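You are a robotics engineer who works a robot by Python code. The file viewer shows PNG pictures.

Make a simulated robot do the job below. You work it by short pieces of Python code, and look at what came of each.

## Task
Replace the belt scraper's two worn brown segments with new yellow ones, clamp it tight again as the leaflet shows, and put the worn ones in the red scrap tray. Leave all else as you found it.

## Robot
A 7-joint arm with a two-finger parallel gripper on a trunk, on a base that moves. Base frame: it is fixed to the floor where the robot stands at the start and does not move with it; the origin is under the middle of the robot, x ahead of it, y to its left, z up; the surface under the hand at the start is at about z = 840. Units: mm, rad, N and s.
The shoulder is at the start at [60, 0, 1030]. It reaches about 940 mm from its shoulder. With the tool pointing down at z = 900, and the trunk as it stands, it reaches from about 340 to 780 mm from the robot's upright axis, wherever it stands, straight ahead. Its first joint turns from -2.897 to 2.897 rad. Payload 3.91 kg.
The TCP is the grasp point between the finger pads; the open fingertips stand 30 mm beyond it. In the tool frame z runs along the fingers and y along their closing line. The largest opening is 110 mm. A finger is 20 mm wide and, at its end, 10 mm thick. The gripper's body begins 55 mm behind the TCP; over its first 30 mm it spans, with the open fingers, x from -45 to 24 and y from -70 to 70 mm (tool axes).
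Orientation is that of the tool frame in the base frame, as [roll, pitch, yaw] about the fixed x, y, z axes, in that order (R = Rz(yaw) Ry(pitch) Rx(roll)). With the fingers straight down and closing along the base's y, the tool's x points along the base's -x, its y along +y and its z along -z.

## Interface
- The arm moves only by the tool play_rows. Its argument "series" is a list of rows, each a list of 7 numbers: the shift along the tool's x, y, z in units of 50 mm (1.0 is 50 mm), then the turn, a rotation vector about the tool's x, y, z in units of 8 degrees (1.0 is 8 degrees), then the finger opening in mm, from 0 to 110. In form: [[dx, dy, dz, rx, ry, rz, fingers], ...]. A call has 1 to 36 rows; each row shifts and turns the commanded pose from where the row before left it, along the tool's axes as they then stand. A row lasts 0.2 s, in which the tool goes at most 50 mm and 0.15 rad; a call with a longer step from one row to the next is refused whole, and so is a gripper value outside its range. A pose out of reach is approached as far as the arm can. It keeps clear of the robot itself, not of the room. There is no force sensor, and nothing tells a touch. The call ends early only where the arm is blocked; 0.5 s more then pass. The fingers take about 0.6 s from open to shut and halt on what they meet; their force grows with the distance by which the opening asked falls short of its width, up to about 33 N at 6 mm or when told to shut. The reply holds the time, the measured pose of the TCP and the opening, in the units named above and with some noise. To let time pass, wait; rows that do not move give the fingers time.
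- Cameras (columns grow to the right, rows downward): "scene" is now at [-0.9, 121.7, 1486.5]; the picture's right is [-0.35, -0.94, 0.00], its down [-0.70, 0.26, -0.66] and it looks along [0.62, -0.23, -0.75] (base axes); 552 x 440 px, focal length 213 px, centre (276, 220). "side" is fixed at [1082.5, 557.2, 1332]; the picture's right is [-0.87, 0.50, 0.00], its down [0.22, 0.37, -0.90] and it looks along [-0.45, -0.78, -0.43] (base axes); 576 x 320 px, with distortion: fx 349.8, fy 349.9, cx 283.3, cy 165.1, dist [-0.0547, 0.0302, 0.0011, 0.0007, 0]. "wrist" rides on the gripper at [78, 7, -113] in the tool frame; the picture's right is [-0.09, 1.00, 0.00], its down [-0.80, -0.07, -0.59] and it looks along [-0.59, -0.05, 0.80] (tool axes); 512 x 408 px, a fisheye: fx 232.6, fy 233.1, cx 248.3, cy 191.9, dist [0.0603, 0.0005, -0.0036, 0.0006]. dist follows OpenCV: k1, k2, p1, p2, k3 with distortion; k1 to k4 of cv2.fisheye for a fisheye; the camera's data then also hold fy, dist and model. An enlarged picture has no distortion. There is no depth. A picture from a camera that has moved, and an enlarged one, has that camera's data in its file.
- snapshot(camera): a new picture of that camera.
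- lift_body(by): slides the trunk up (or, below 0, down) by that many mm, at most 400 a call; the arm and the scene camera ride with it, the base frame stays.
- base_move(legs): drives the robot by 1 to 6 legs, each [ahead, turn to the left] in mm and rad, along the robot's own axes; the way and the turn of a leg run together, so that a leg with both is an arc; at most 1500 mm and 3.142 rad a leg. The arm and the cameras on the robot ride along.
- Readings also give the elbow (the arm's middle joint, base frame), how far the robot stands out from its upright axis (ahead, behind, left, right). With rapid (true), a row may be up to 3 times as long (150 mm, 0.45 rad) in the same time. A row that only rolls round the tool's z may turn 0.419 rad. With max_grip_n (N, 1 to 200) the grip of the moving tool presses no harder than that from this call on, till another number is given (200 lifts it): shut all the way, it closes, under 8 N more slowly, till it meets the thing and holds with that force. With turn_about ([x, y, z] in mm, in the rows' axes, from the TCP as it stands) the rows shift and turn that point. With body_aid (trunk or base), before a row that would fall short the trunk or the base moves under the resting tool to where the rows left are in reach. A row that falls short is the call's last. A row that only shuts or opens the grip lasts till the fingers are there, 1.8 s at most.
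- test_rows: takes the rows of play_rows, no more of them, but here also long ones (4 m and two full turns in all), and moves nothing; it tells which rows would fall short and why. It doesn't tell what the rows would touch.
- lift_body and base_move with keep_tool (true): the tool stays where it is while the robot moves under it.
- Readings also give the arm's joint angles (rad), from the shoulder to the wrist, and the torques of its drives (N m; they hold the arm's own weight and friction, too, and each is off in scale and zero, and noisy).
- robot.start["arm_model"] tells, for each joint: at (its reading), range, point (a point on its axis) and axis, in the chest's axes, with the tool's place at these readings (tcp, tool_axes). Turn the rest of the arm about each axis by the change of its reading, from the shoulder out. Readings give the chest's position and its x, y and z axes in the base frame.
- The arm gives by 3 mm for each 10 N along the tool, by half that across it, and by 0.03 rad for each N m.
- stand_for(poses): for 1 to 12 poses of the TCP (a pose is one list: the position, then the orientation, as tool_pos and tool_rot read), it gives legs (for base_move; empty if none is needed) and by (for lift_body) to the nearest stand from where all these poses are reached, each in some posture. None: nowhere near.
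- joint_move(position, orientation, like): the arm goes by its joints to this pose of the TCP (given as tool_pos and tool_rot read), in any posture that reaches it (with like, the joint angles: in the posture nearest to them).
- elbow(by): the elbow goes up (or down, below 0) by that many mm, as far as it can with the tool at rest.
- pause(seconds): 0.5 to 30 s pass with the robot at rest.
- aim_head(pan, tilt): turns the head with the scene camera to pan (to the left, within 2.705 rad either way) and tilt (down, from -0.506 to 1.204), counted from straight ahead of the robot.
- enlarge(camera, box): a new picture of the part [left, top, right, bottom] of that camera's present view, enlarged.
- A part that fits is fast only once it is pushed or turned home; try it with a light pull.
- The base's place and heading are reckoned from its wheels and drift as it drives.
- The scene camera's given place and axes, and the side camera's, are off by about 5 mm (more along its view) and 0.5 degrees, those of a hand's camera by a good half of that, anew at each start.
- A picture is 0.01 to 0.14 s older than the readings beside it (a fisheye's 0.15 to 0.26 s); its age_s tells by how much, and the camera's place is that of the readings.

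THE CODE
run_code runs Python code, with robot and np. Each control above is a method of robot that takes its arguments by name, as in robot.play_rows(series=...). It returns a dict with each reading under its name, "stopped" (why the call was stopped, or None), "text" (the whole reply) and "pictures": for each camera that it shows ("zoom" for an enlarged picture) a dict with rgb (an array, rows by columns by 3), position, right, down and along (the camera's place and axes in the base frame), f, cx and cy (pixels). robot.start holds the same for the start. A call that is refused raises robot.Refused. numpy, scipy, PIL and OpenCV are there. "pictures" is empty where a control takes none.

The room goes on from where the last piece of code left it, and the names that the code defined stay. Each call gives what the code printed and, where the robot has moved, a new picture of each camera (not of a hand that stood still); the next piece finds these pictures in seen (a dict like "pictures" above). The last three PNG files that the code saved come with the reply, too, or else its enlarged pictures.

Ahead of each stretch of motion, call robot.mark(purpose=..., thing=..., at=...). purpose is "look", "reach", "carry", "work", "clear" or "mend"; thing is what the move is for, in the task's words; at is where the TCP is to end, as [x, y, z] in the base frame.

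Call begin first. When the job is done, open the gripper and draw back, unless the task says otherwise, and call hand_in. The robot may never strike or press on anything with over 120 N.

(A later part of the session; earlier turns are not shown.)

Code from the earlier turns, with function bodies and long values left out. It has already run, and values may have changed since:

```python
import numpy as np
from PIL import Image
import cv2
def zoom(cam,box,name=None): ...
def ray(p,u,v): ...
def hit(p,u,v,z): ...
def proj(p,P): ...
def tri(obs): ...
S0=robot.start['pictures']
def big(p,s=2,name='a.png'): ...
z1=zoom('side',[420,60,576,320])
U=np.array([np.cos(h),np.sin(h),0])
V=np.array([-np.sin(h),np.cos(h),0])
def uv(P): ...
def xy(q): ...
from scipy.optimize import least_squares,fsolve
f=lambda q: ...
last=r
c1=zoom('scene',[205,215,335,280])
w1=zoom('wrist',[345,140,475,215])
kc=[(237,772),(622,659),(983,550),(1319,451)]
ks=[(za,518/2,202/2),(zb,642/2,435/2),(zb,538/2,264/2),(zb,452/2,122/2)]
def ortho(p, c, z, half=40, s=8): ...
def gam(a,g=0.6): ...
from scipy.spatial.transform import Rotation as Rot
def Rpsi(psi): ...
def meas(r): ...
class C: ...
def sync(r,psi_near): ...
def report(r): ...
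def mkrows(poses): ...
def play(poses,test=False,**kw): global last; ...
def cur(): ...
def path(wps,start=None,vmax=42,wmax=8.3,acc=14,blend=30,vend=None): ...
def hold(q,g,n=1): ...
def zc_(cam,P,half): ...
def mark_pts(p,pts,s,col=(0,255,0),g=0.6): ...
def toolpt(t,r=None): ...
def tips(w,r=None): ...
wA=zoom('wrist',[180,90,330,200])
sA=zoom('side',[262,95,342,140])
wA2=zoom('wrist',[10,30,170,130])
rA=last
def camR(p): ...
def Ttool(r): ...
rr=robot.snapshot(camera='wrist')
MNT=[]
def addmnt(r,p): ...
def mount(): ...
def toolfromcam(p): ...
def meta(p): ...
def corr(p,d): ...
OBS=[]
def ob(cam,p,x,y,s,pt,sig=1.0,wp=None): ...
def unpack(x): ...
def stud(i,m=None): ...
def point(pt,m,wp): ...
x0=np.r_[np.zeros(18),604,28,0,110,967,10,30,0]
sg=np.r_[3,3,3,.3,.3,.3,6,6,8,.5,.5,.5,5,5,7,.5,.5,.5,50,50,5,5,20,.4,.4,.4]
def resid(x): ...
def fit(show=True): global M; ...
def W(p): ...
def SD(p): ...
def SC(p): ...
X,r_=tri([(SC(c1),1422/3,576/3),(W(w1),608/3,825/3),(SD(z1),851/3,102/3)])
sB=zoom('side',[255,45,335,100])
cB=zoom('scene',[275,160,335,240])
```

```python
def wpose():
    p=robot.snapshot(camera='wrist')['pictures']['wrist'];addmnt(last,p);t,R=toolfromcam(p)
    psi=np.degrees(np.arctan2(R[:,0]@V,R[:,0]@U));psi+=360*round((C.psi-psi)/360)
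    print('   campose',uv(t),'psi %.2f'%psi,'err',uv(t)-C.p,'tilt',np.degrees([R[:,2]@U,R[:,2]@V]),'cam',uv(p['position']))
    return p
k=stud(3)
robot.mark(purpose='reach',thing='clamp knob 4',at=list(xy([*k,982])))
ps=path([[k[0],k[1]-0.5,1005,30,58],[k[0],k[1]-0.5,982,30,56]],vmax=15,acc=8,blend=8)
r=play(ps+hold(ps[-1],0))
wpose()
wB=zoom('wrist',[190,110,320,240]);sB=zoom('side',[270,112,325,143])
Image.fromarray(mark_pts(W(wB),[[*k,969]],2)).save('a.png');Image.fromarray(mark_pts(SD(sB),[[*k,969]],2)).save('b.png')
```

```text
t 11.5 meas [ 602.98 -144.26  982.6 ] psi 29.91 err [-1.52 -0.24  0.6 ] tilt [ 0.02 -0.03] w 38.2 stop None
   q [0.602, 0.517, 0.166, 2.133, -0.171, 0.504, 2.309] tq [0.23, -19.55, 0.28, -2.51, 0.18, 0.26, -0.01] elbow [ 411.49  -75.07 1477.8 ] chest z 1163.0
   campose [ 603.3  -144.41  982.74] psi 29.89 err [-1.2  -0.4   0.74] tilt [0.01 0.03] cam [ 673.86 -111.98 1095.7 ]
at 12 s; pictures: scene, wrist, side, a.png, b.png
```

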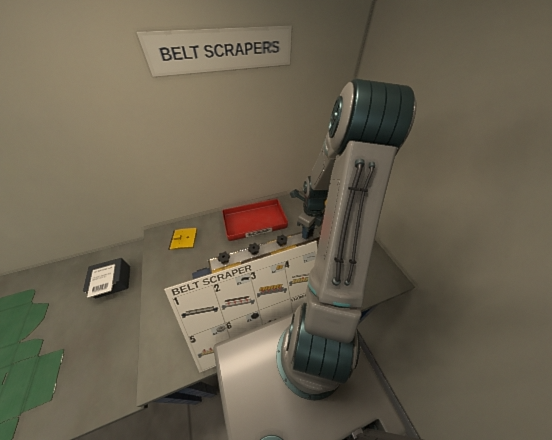

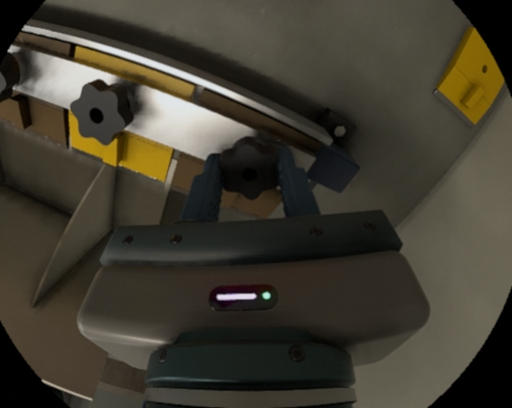

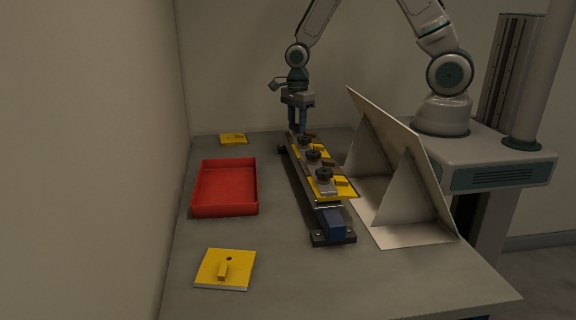

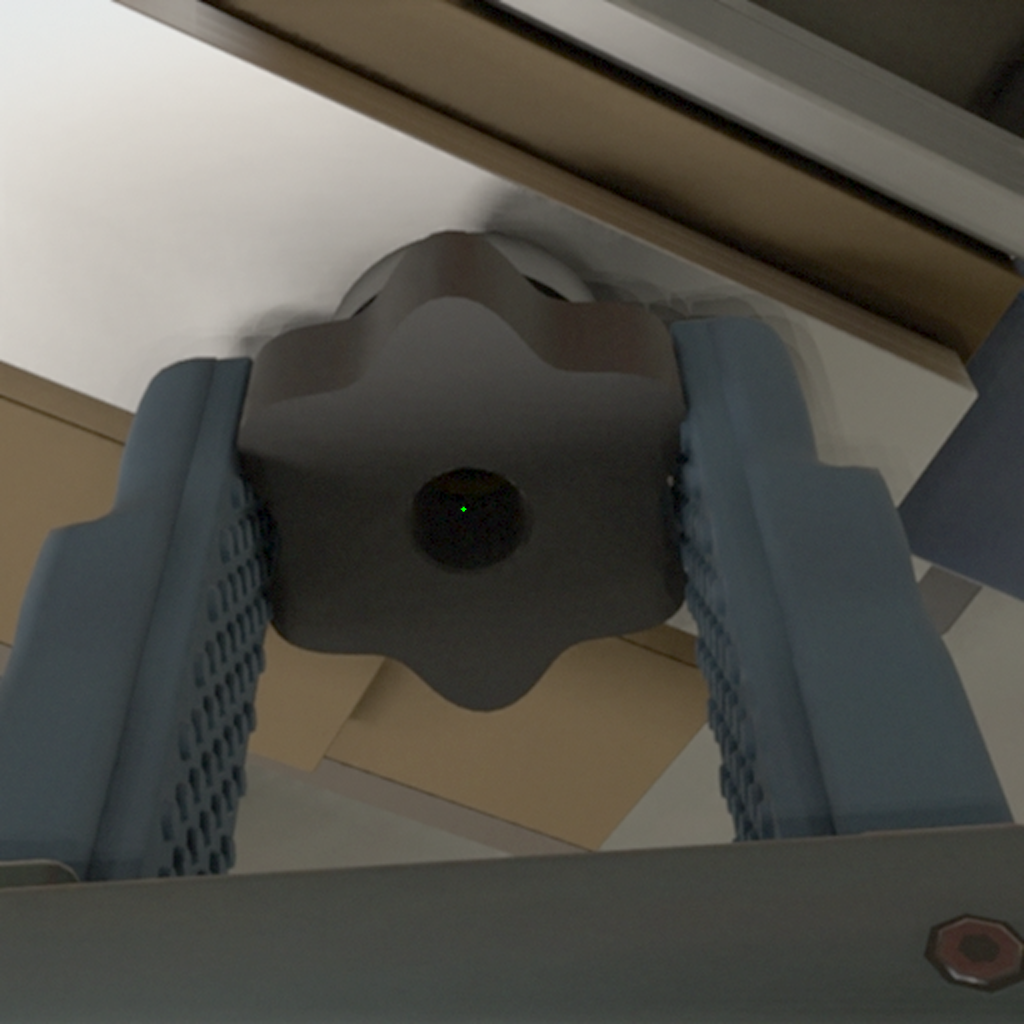

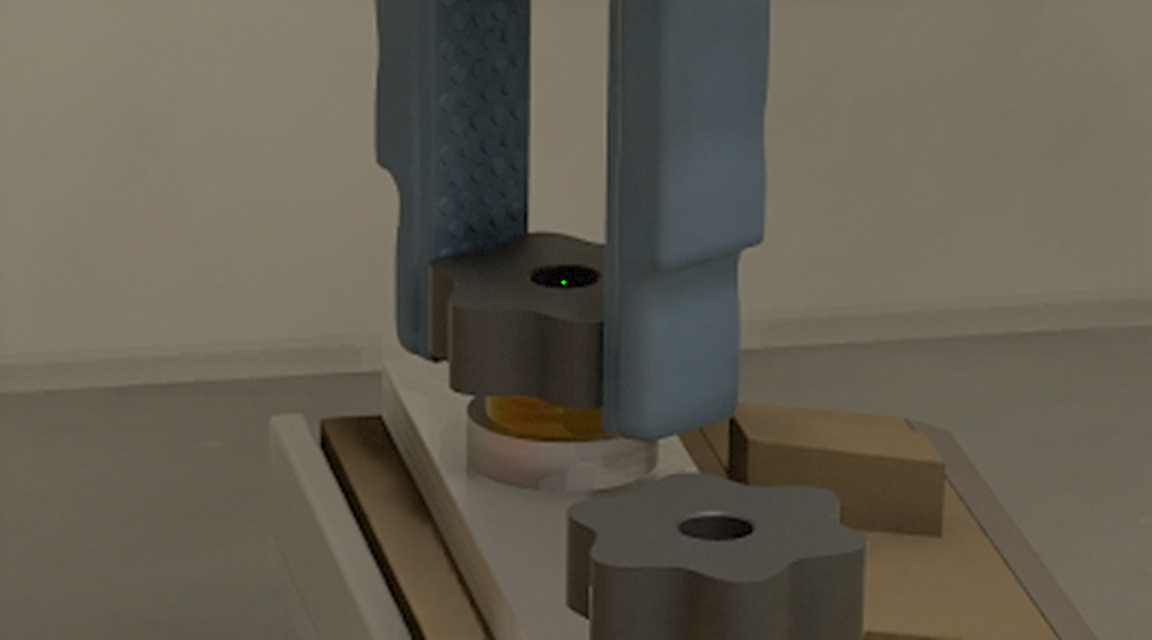

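```python
def rollp(psi_to,start=None,wmax=23,acc=8,dz=0,g=None):
    s=np.array(start if start is not None else cur(),float);D=psi_to-s[3]
    for n in range(1,200):
        k=np.arange(n);v=np.minimum(np.minimum(acc*(k+1),acc*(k[::-1]+1)),wmax)
        if v.sum()>=abs(D):break
    f=np.cumsum(v)/v.sum()
    return [[s[0],s[1],s[2]+dz*t,s[3]+D*t,s[4] if g is None else g] for t in f]
robot.mark(purpose='work',thing='unscrew clamp knob 4',at=list(xy([*k,983])))
r=play(rollp(120,wmax=15,acc=5))
wpose()
wC=zoom('wrist',[190,110,320,240]);sC=zoom('side',[270,112,325,143])
Image.fromarray(mark_pts(W(wC),[[*k,969]],2)).save('a.png');Image.fromarray(mark_pts(SD(sC),[[*k,969]],2)).save('b.png')
```

```text
t 13.4 meas [ 603.33 -144.34  983.  ] psi 119.86 err [-1.17 -0.33  1.  ] tilt [ 0.06 -0.17] w 38.2 stop None
   q [0.923, 0.581, 0.555, 2.133, -0.565, 0.571, 1.091] tq [0.35, -18.5, 2.17, -2.41, 0.13, 0.48, 0.03] elbow [ 384.81 -132.46 1463.6 ] chest z 1164.6
   campose [ 602.4  -143.6   982.35] psi 119.81 err [-2.1   0.42  0.35] tilt [0.08 0.01] cam [ 569.54  -72.85 1095.1 ]
at 13 s; pictures: scene, wrist, side, a.png, b.png
```

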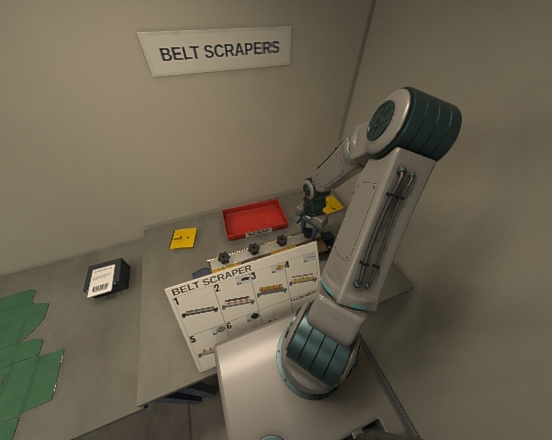

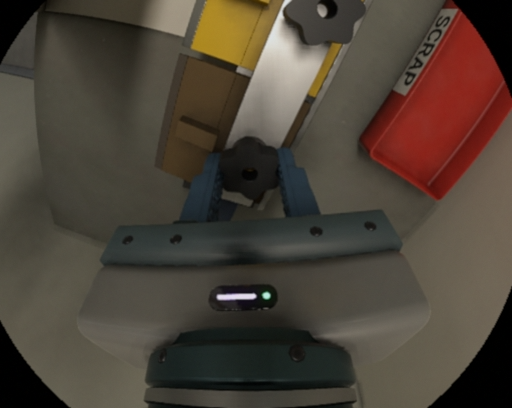

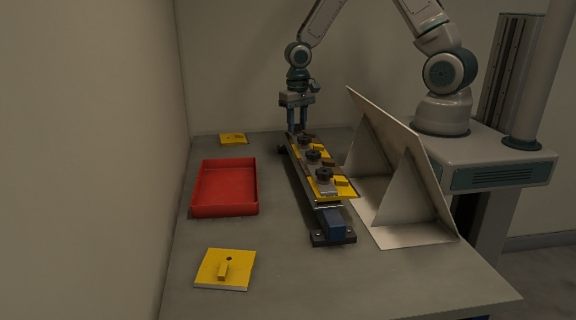

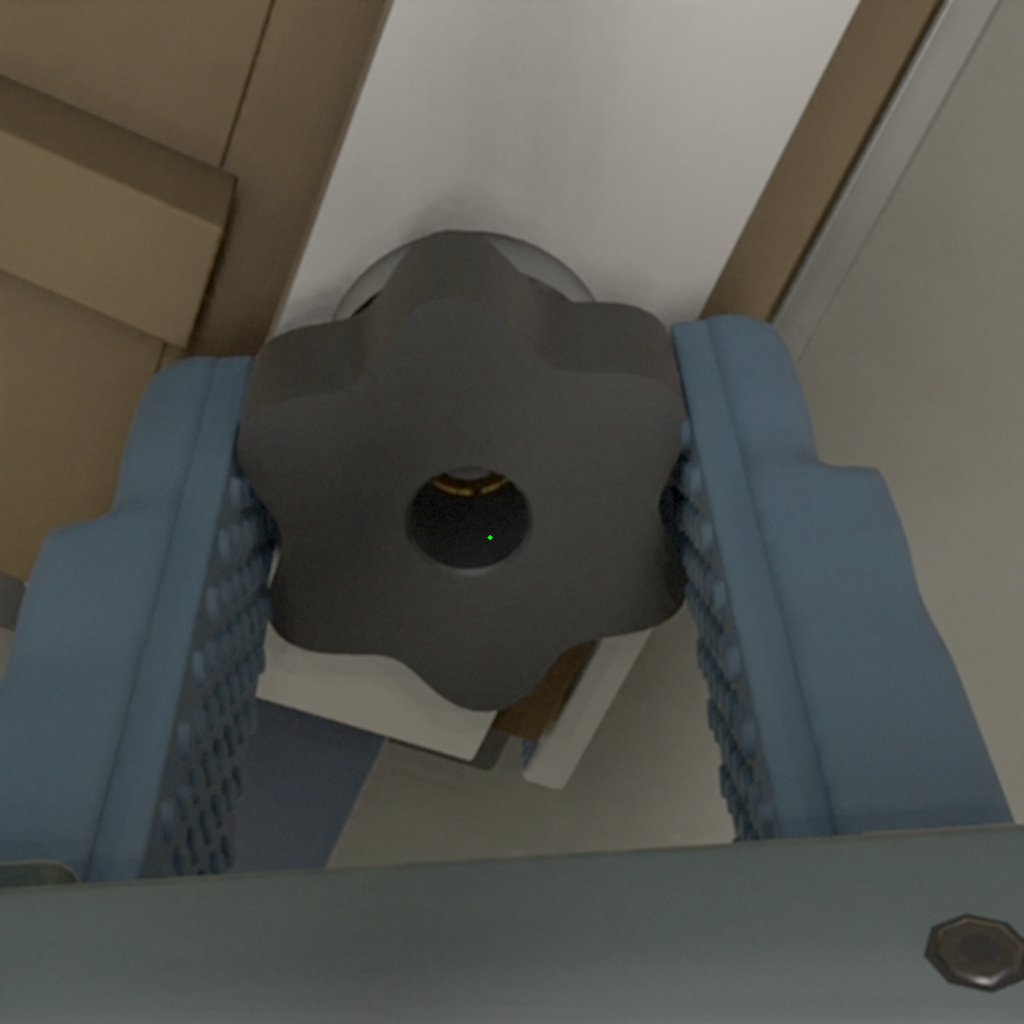

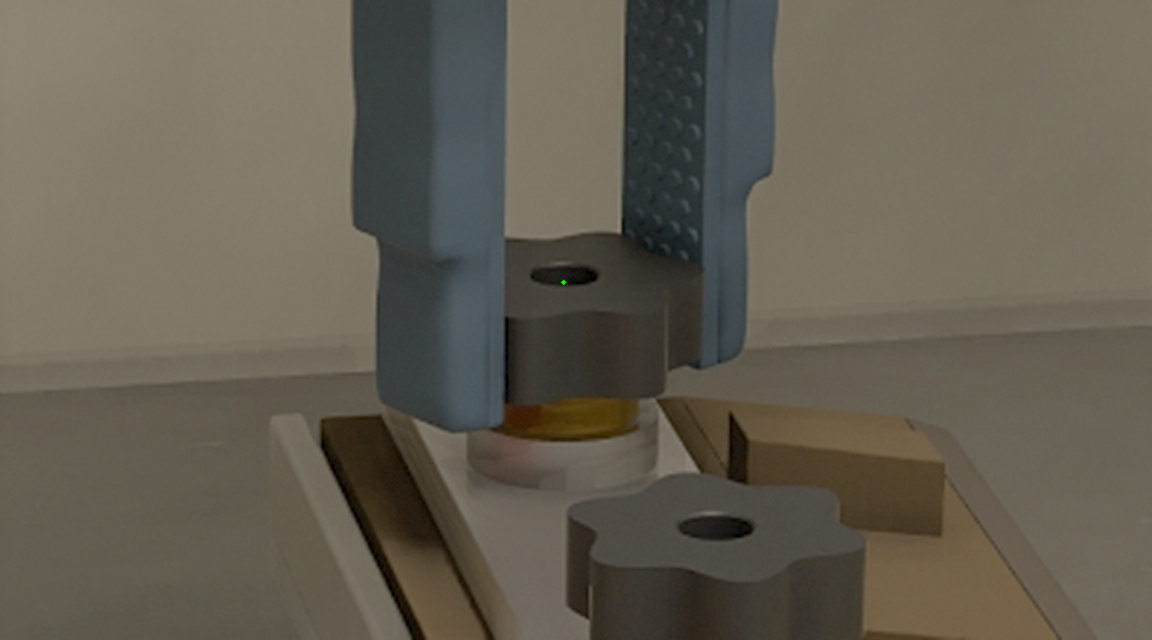

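```python
ps=rollp(330,wmax=20,acc=8,dz=0.9)
try:
    r=play(ps)
except robot.Refused as e:
    print('refused',e)
    r=play(rollp(330,wmax=20,acc=8))
wpose()
wD=zoom('wrist',[190,110,320,240]);sD=zoom('side',[270,112,325,143])
Image.fromarray(np.vstack([mark_pts(W(wD),[[*k,969]],1.125),mark_pts(SD(sD),[[*k,969]],1)])).save('a.png')
```

```text
t 16.6 meas [ 603.27 -143.62  983.2 ] psi 330.26 err [-1.23  0.4   0.3 ] tilt [-0.12  0.03] w 38.2 stop None
   q [1.388, 1.007, 1.241, 2.131, -1.203, 1.03, -2.079] tq [0.37, -19.34, 6.62, -2.32, -0.04, -0.14, 0.0] elbow [ 324.31 -269.55 1356.9 ] chest z 1164.8
   campose [ 602.94 -144.89  983.93] psi 330.31 err [-1.55 -0.87  1.03] tilt [-0.01  0.03] cam [ 666.93 -189.63 1096.9 ]
at 17 s; pictures: scene, wrist, side, a.png
```

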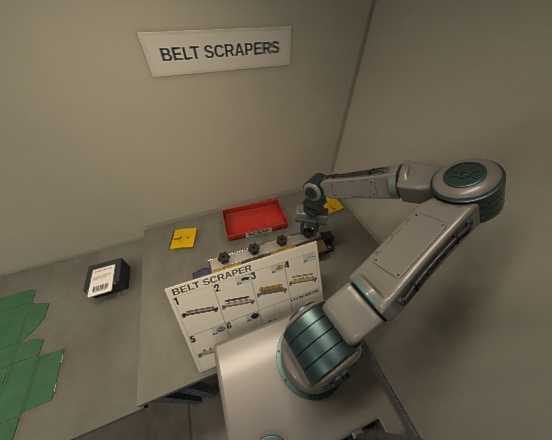

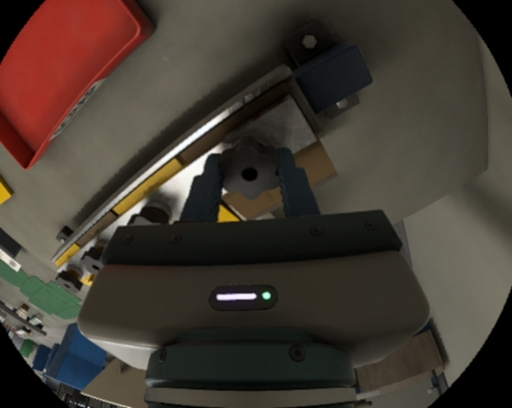

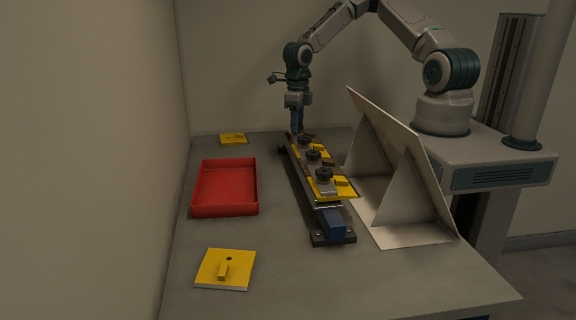

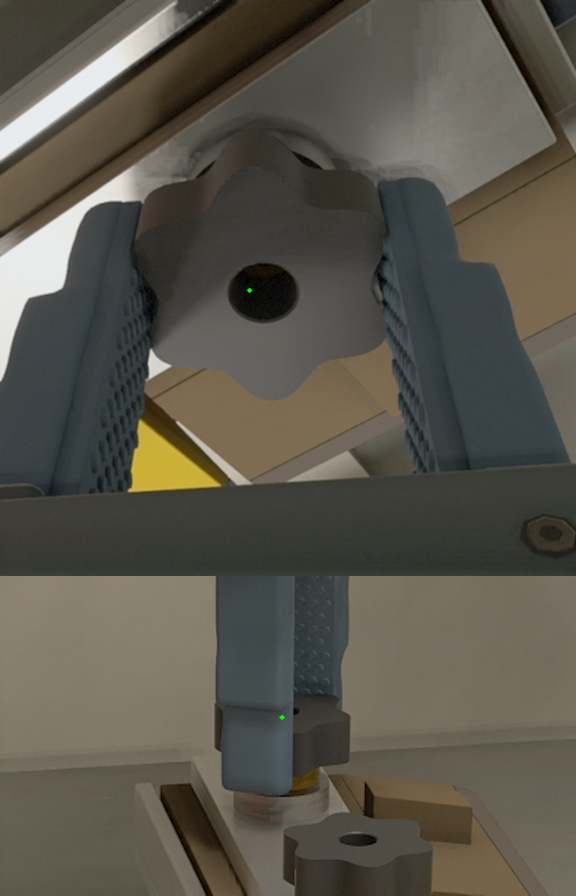

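```python
def sidecrop(i,z=960):
    return zc_('side',[*stud(i),z],22)
def back(psi_to,g=54):
    s=cur();s[4]=g
    return hold(cur(),g)+rollp(psi_to,start=s,wmax=23.5,acc=12)
r=play(rollp(360,dz=0.1))
e0=zoom('side',[270,112,325,143])
r=play(back(0));wpose()
wE=zoom('wrist',[190,110,320,240])
s=cur();s[4]=0
r=play(hold(cur(),0)+rollp(360,start=s,wmax=23.5,acc=10,dz=3.0));wpose()
e1=zoom('side',[270,112,325,143])
Image.fromarray(np.hstack([mark_pts(W(wE),[[*k,970.4]],2.5),np.vstack([mark_pts(SD(e),[],2)[:,200:900] for e in (e0,e1)])])).save('a.png')
```

```text
t 17.5 meas [ 603.21 -143.75  983.3 ] psi 360.17 err [-1.29  0.27  0.3 ] tilt [-0.06 -0.03] w 38.2 stop None
   q [1.41, 1.063, 1.293, 2.131, -1.243, 1.093, -2.58] tq [0.37, -19.5, 7.03, -2.18, -0.06, 0.02, 0.06] elbow [ 318.3  -282.58 1340.5 ] chest z 1163.4
t 21.7 meas [ 603.65 -143.48  983.3 ] psi -0.17 err [-0.85  0.54  0.3 ] tilt [0.   0.03] w 54.1 stop None
   q [0.487, 0.51, 0.03, 2.131, -0.031, 0.501, 2.709] tq [0.09, -20.31, -0.11, -3.19, 0.14, -0.1, 0.13] elbow [ 421.49  -58.41 1478.6 ] chest z 1165.2
   campose [ 603.88 -144.51  983.58] psi -0.05 err [-0.62 -0.5   0.58] tilt [-0.02  0.05] cam [ 681.67 -151.98 1096.6 ]
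t 26.0 meas [ 603.34 -144.66  985.5 ] psi 360.23 err [-1.16 -0.64 -0.5 ] tilt [ 0.11 -0.09] w 38.3 stop None
   q [1.417, 1.07, 1.306, 2.135, -1.25, 1.101, -2.578] tq [0.93, -21.32, 8.2, -2.12, 0.14, 0.4, 0.02] elbow [ 316.55 -284.2  1334.9 ] chest z 1163.5
   campose [ 602.41 -143.52  985.18] psi 360.40 err [-2.09  0.5  -0.82] tilt [ 0.03 -0.07] cam [ 680.05 -149.92 1098.2 ]
at 26 s; pictures: scene, wrist, side, a.png
```

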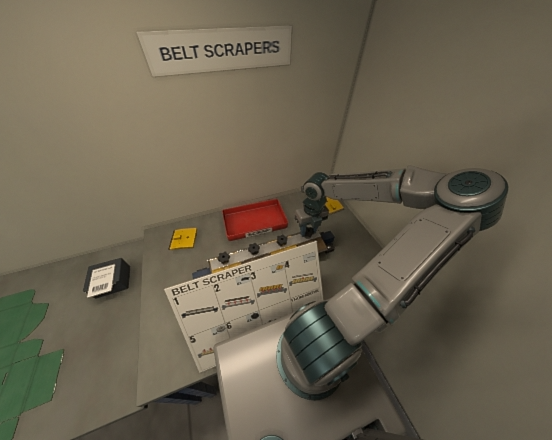

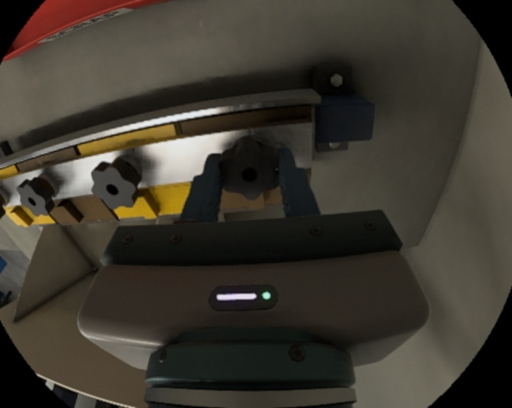

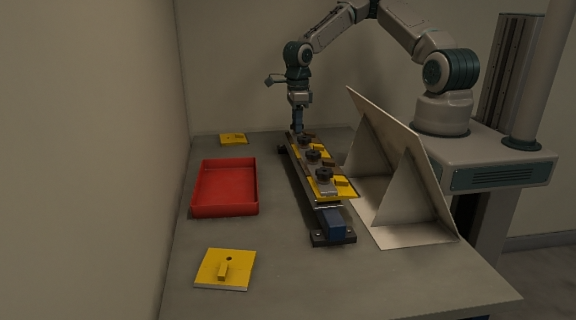

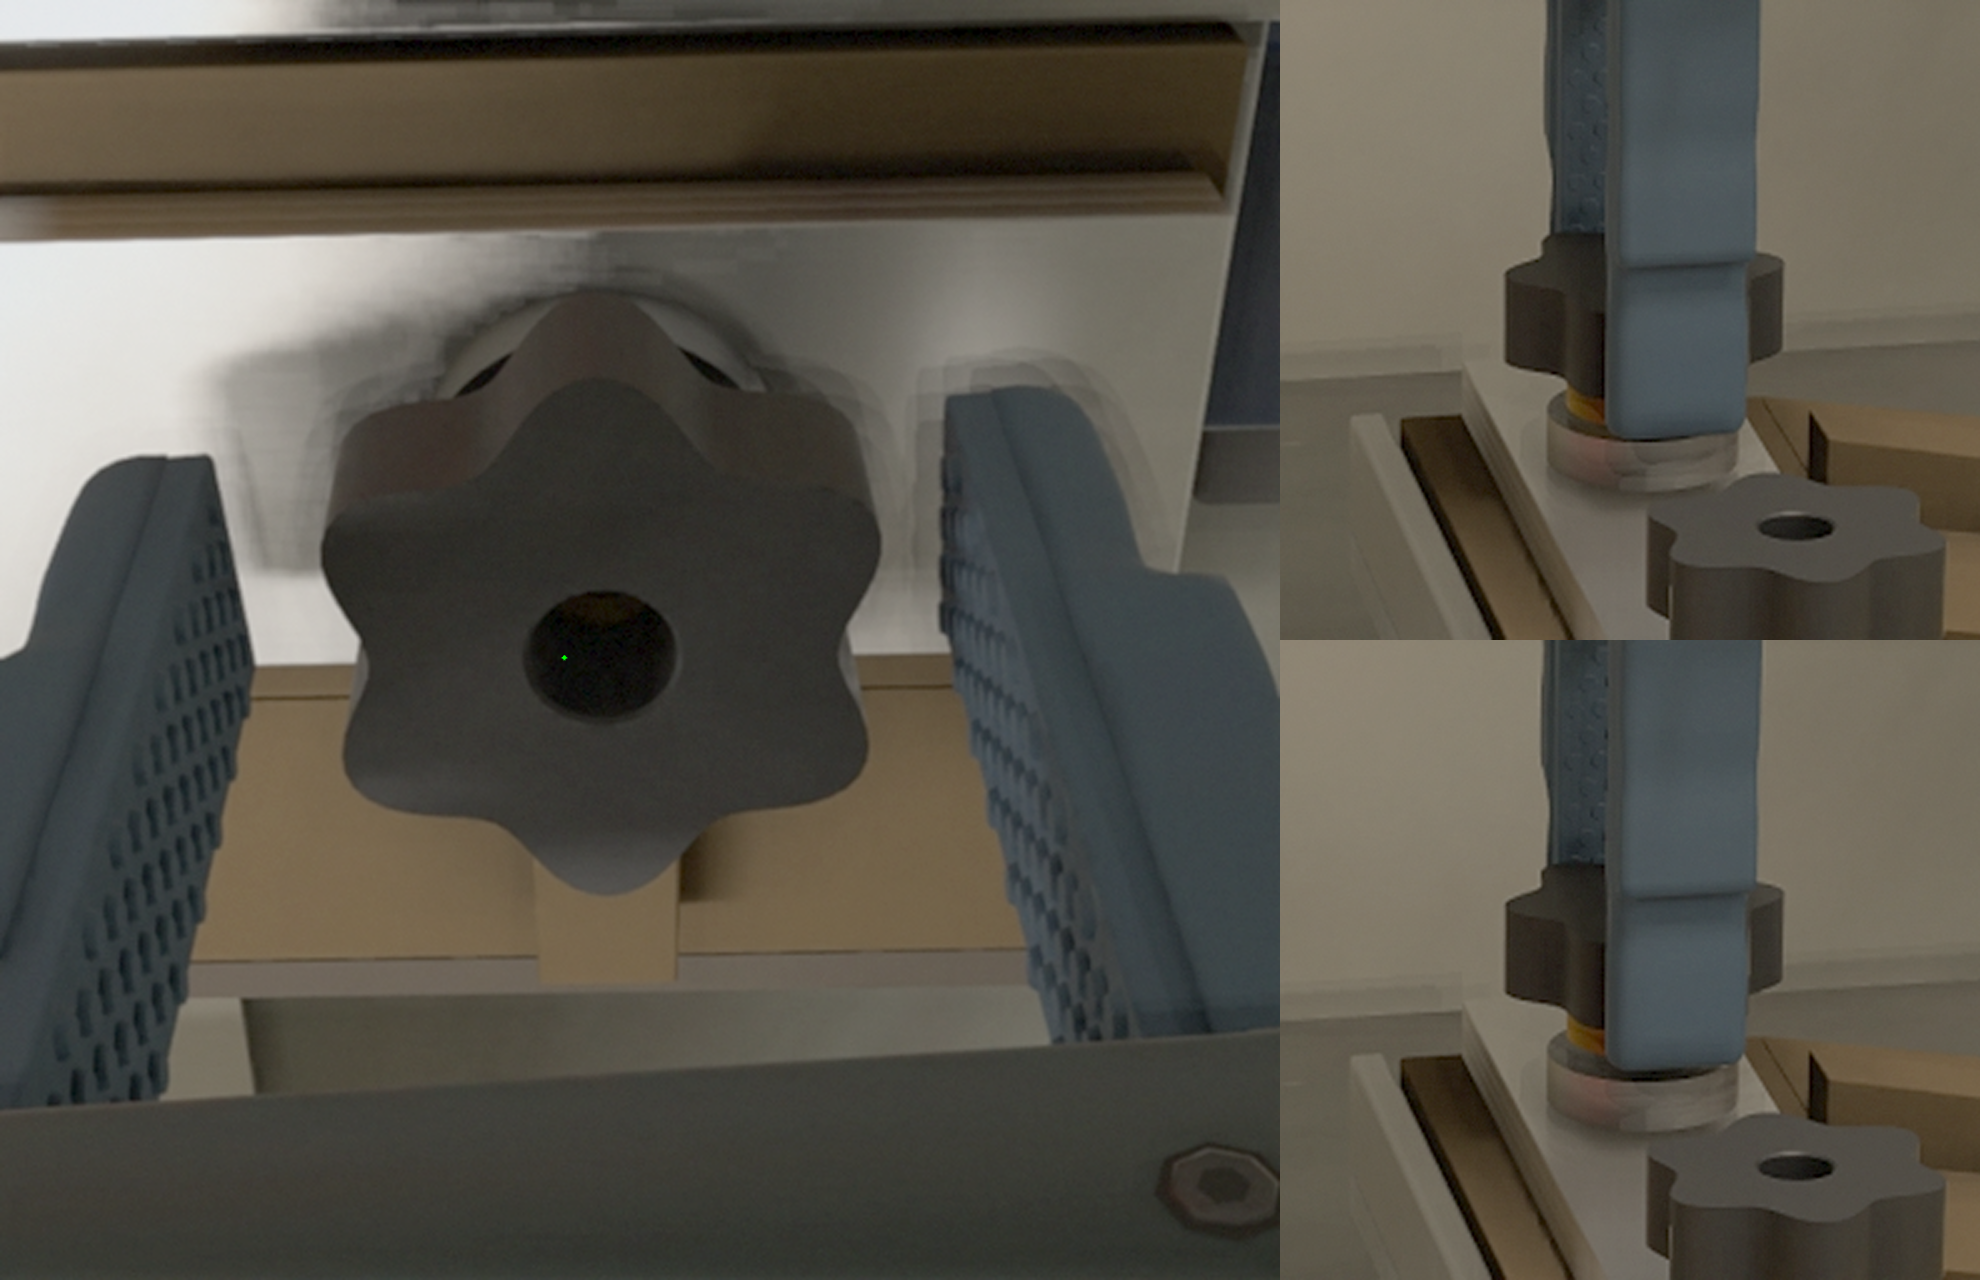

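```python
def shift(a,b,box,rng=25):
    x0,y0,x1,y1=box;A=cv2.cvtColor(gam(a['rgb']),cv2.COLOR_RGB2GRAY).astype(np.float32);B=cv2.cvtColor(gam(b['rgb']),cv2.COLOR_RGB2GRAY).astype(np.float32)
    xa,ya=max(0,x0-rng),max(0,y0-rng)
    m=cv2.matchTemplate(B[ya:y1+rng,xa:x1+rng],A[y0:y1,x0:x1],cv2.TM_CCOEFF_NORMED);_,mx,_,(i,j)=cv2.minMaxLoc(m)
    def sp(a,b,c): return 0.5*(a-c)/(a-2*b+c)
    dx=i+xa-x0+(sp(m[j,i-1],m[j,i],m[j,i+1]) if 0<i<m.shape[1]-1 else 0);dy=j+ya-y0+(sp(m[j-1,i],m[j,i],m[j+1,i]) if 0<j<m.shape[0]-1 else 0)
    return np.array([dx,dy,mx])
pxmm=-(proj(SD(e0),xy([*k,971]))-proj(SD(e0),xy([*k,970])))[0,1];print('px/mm',pxmm)
bx=(205,112,255,155)
print('rise',-shift(e0,e1,bx)[1]/pxmm)
def back(psi_to,g=54,dz=0):
    s=cur();s[4]=g
    return hold(cur(),g)+rollp(psi_to,start=s,wmax=23.5,acc=12,dz=dz)
def stroke(psi_to,dz,**kw):
    s=cur();s[4]=0
    return hold(cur(),0)+rollp(psi_to,start=s,wmax=23.5,acc=10,dz=dz)
r=play(back(0,dz=-1.5))
r=play(stroke(360,3.0))
e2=zoom('side',[270,112,325,143]);print('rise',-shift(e1,e2,(205,107,255,150))[1]/pxmm)
Image.fromarray(np.hstack([mark_pts(SD(e),[],2)[:,200:900] for e in (e1,e2)])).save('a.png')
```

```text
px/mm 3.061690202344778
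rise 1.4767993229726792
t 30.2 meas [ 602.73 -144.46  985.2 ] psi 0.17 err [-1.77 -0.44  0.7 ] tilt [-0.11  0.09] w 54.3 stop None
   q [0.52, 0.508, 0.066, 2.131, -0.066, 0.508, 2.737] tq [-0.29, -19.78, -0.5, -3.85, -0.03, 0.0, -0.04] elbow [ 416.36  -63.53 1475.8 ] chest z 1163.7
t 34.6 meas [ 602.39 -144.69  987.3 ] psi 360.29 err [-2.11 -0.68 -0.2 ] tilt [-0.23  0.15] w 38.5 stop None
   q [1.421, 1.08, 1.319, 2.131, -1.248, 1.121, -2.578] tq [0.32, -22.11, 8.75, -3.06, -0.48, -0.03, -0.03] elbow [ 313.14 -288.78 1332.8 ] chest z 1162.9
rise 1.420687104601938
at 35 s; pictures: scene, wrist, side, a.png
```

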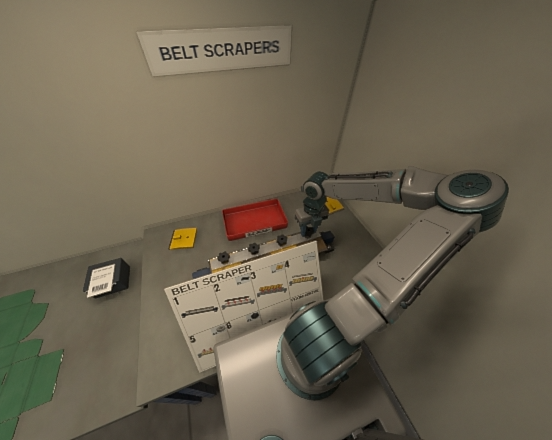

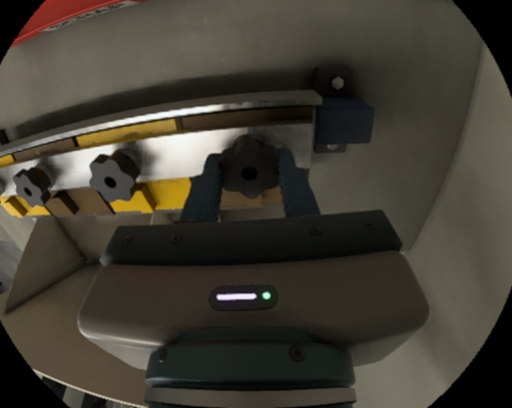

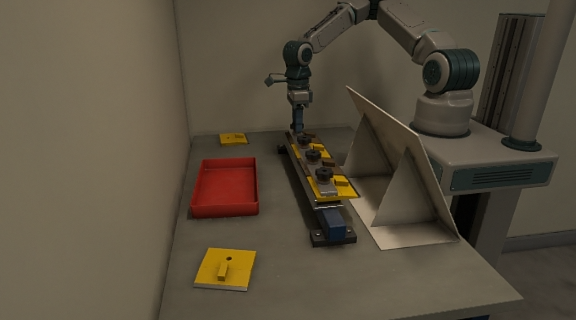

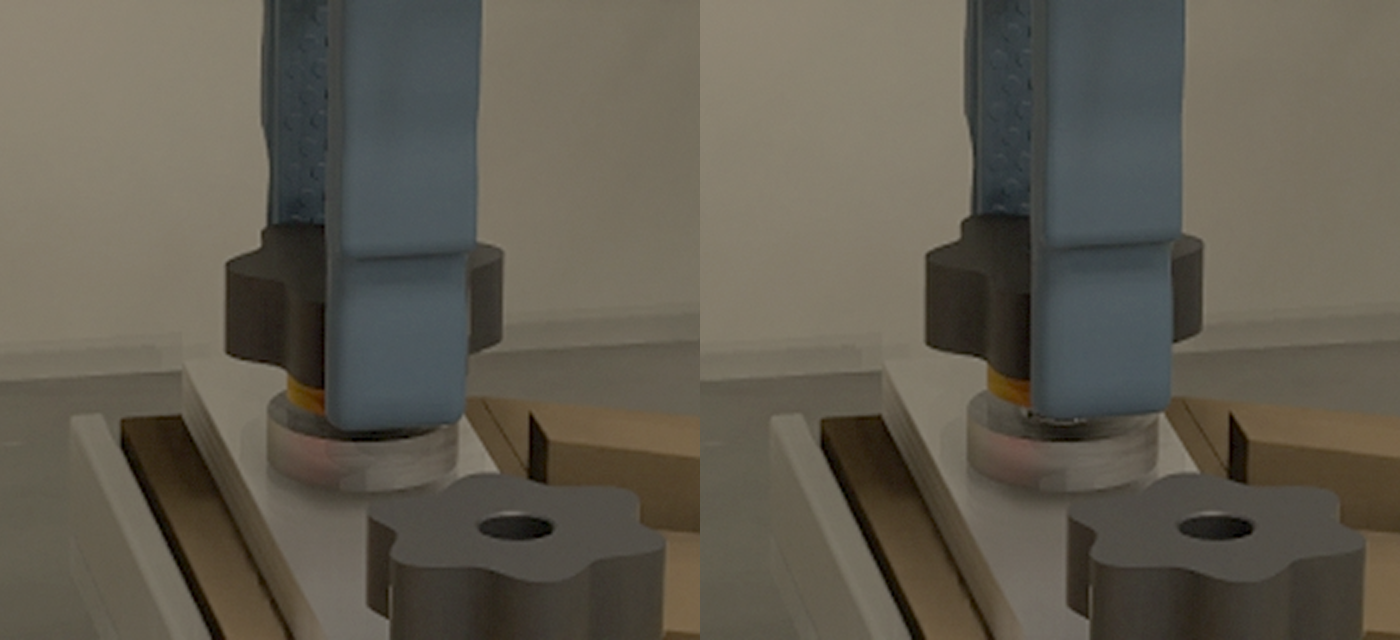

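```python
es=[e0,e1,e2]
for n in range(3):
    r=play(back(0,dz=-1.5))
    r=play(stroke(360,3.0))
    e=zoom('side',[270,112,325,143]);y0=int(107-4.6*(len(es)-2));d=shift(es[-1],e,(205,y0,255,y0+43));es.append(e)
    print('rise',-d[1]/pxmm,d)
    if abs(-d[1]/pxmm-1.5)>0.3: break
Image.fromarray(np.hstack([mark_pts(SD(e),[],2)[:,200:900] for e in es[-2:]])).save('a.png')
```

```text
t 38.8 meas [ 602.6  -143.55  986.3 ] psi 0.06 err [-1.89  0.47  0.3 ] tilt [-0.23 -0.15] w 54.3 stop None
   q [0.518, 0.503, 0.068, 2.131, -0.072, 0.513, 2.744] tq [-0.15, -19.28, -0.31, -3.41, 0.05, -0.13, 0.01] elbow [ 414.66  -62.14 1479.  ] chest z 1163.5
t 43.3 meas [ 603.03 -143.82  987.5 ] psi 360.06 err [-1.47  0.2  -1.5 ] tilt [-0.23 -0.03] w 38.2 stop None
   q [1.419, 1.065, 1.311, 2.131, -1.237, 1.11, -2.578] tq [-0.32, -22.29, 8.59, -3.19, -0.05, -0.08, -0.07] elbow [ 318.71 -283.39 1337.6 ] chest z 1163.0
rise 1.4884230543476162 [ 0.14 -4.56  1.  ]
t 47.7 meas [ 601.77 -145.03  988.5 ] psi 0.17 err [-2.73 -1.02  1.  ] tilt [0.06 0.03] w 54.4 stop None
   q [0.532, 0.501, 0.08, 2.131, -0.077, 0.513, 2.74] tq [-0.13, -20.64, 0.06, -3.3, -0.07, -0.04, 0.02] elbow [ 415.62  -66.69 1479.3 ] chest z 1165.4
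t 52.0 meas [ 603.36 -144.44  991.8 ] psi 360.40 err [-1.13 -0.42  1.3 ] tilt [ 0.06 -0.26] w 38.4 stop None
   q [1.428, 1.079, 1.333, 2.131, -1.248, 1.131, -2.576] tq [-0.37, -19.56, 6.65, -2.12, 0.17, 0.03, 0.04] elbow [ 311.91 -284.33 1335.6 ] chest z 1163.8
rise 3.8082296250712795 [  1.84 -11.66   0.99]
at 52 s; pictures: scene, wrist, side, a.png
```

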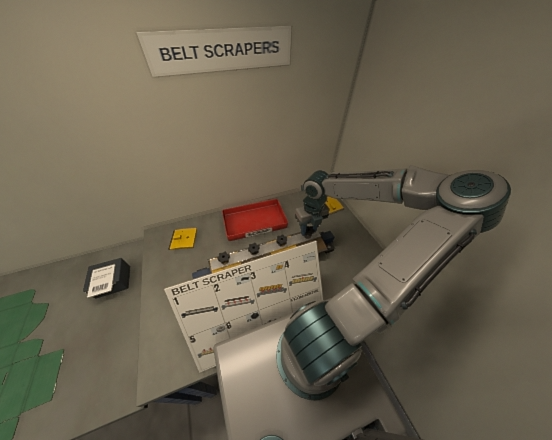

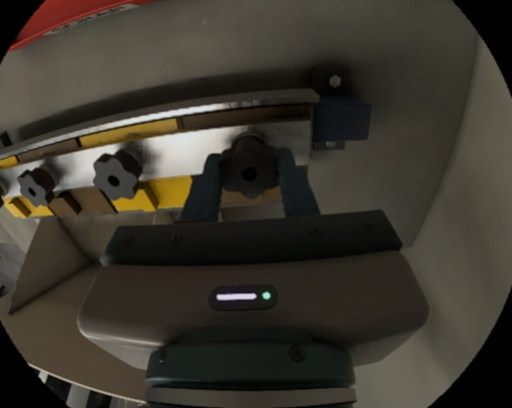

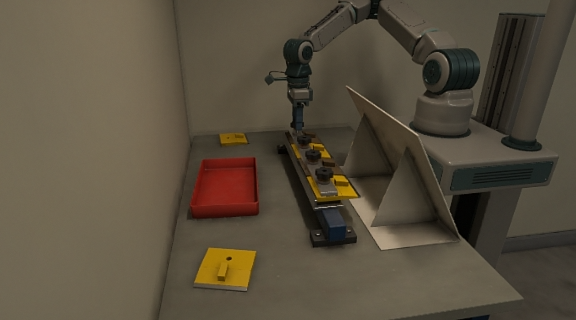

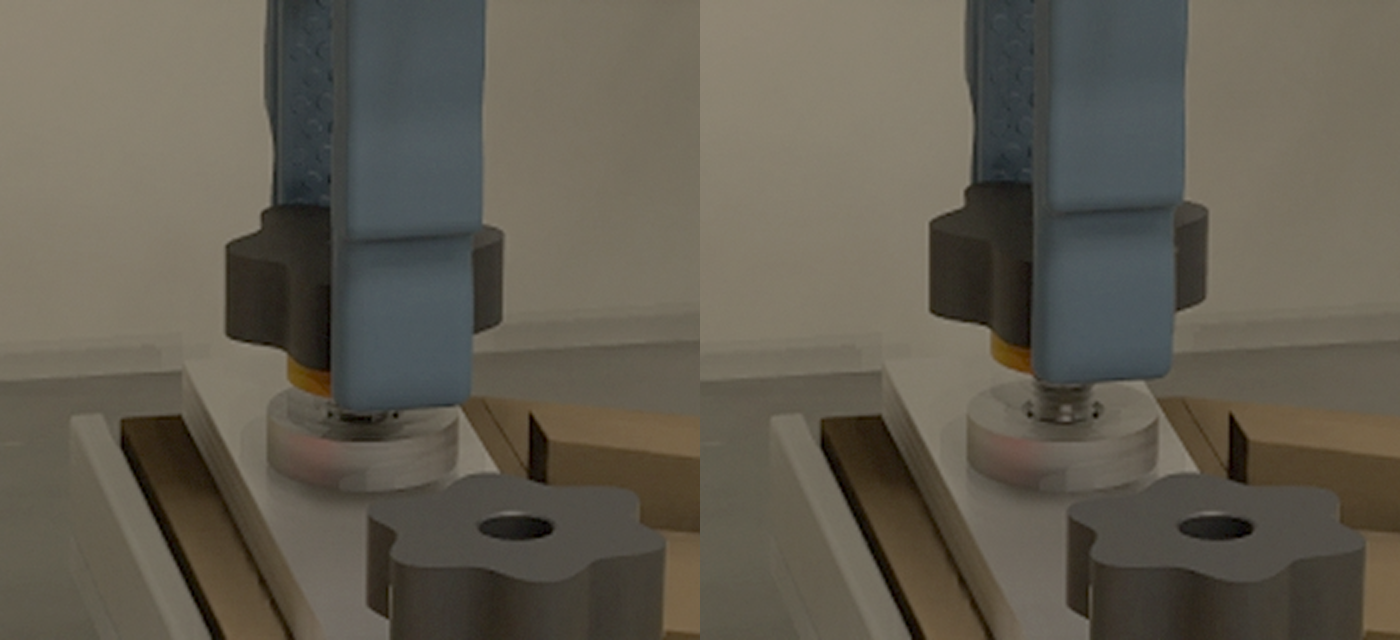

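```python
# pose noise of the pictures (0.45 mm) enters as a wider sigma
OBS[:]=[(c,p,px,pt,(2.2 if (c=='wrist' and pt[0]=='K') else sig),wp) for c,p,px,pt,sig,wp in OBS]
ob('wrist',wB,468,519,2,('K',3),2.7);ob('wrist',wC,468,519,2,('S',3,0.37),2.7);ob('wrist',wD,264,292,1.125,('S',3,1.25),2.7);ob('wrist',wE,602,657,2.5,('S',3,1.37),2.7)
for (x,y),(sx,sy) in zip([(212,456),(255,668),(947,397),(940,610)],[(1,-1),(-1,-1),(1,1),(-1,1)]): ob('wrist',wE,x,y,2.5,('tip',sx,sy,54),1.2,wE)
ob('side',sB,564,276,2,('K',3),0.7)
wF=zoom('wrist',[0,130,170,240]);sF=zoom('side',[270,112,325,143])
fit()
k=stud(3)
a=mark_pts(SD(sF),[],3)
def circ(a,p,c,rad,s,col=(0,255,0)):
    t=np.linspace(0,2*np.pi,48,endpoint=False)
    for x,y in proj(p,[xy([c[0]+rad*np.cos(q),c[1]+rad*np.sin(q),c[2]]) for q in t])*s: cv2.circle(a,(int(x*16),int(y*16)),16,col,-1,cv2.LINE_AA,4)
for z in (947,939): circ(a,SD(sF),[*k,z],15,3)
Image.fromarray(a).save('a.png')
def omap(p,z,u0=280,u1=1000,v0=-480,v1=540,s=1.5):
    uu=u1-(np.arange(int((u1-u0)*s))+.5)/s;vv=v1-(np.arange(int((v1-v0)*s))+.5)/s
    P=uu[:,None,None]*U+vv[None,:,None]*V+np.array([0,0,z])
    m=proj(p,P.reshape(-1,3)).reshape(len(uu),len(vv),2).astype(np.float32)
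    a=gam(cv2.remap(p['rgb'],m[...,0]-.5,m[...,1]-.5,cv2.INTER_CUBIC)).copy()
    for u in range(int(np.ceil(u0/50))*50,u1,50):
        y=int((u1-u)*s);cv2.line(a,(0,y),(a.shape[1],y),(0,200,255),1);cv2.putText(a,str(u),(2,y-2),0,.45,(0,255,255),1)
    for v in range(int(np.ceil(v0/50))*50,v1,50):
        x=int((v1-v)*s);cv2.line(a,(x,0),(x,a.shape[0]),(0,200,255),1);cv2.putText(a,str(v),(x+2,12),0,.45,(0,255,255),1)
    return a
cF=zoom('scene',[135,175,355,300]);Image.fromarray(omap(SC(cF),840,u0=560)).save('b.png')
Image.fromarray(mark_pts(W(wF),[[*stud(i),969] for i in range(3)],2.5)).save('c.png')
```

```text
wrist [-1.11 -1.51 -6.88 -0.18 -0.08 -0.07] [0.34 0.64 1.06 0.2  0.1  0.11]
side [-5.36 -4.12 -5.82  0.01  0.11  0.11] [4.35 3.37 6.92 0.19 0.24 0.36]
scene [ 3.78  1.04  5.88 -0.07  0.52 -0.21] [4.47 4.06 4.38 0.29 0.31 0.22]
ku 604.01 0.58
kv 20.81 0.84
ka -0.32 0.19
kp 110.38 0.55
kz 968.72 0.54
fw 9.57 0.11
fz 30.06 0.4
fy 0.62 0.21
[ 0.2 -0.2  0.  -0.2  0.1 -0.4  0.6 -2.2 -0.4 -0.1 -0.2  0.6  0.   0.3 -0.8 -0.9 -0.5 -1.3  0.1 -0.5 -0.7 -0.9  1.5  2.  -0.   0.7 -1.1  0.9 -0.9  0.5  0.1
  0.2  0.4  0.6 -0.   0.3  0.2  0.2 -0.2 -0.3  0.2 -0.5  0.2 -0.4 -0.4  0.4  0.6  0.2  0.1 -0.1  1.  -0.3  1.1  3.2 -0.4 -0.  -2.1  0.8 -0.  -0.5  0.3 -0.6
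 -1.  -0.1  0.1  1.9  0.3  1.7]
[array([604.92, 186.37]), array([604.31,  75.99]), array([603.7 , -34.38]), array([ 603.09, -144.76])]
at 52 s; pictures: a.png, b.png, c.png
```

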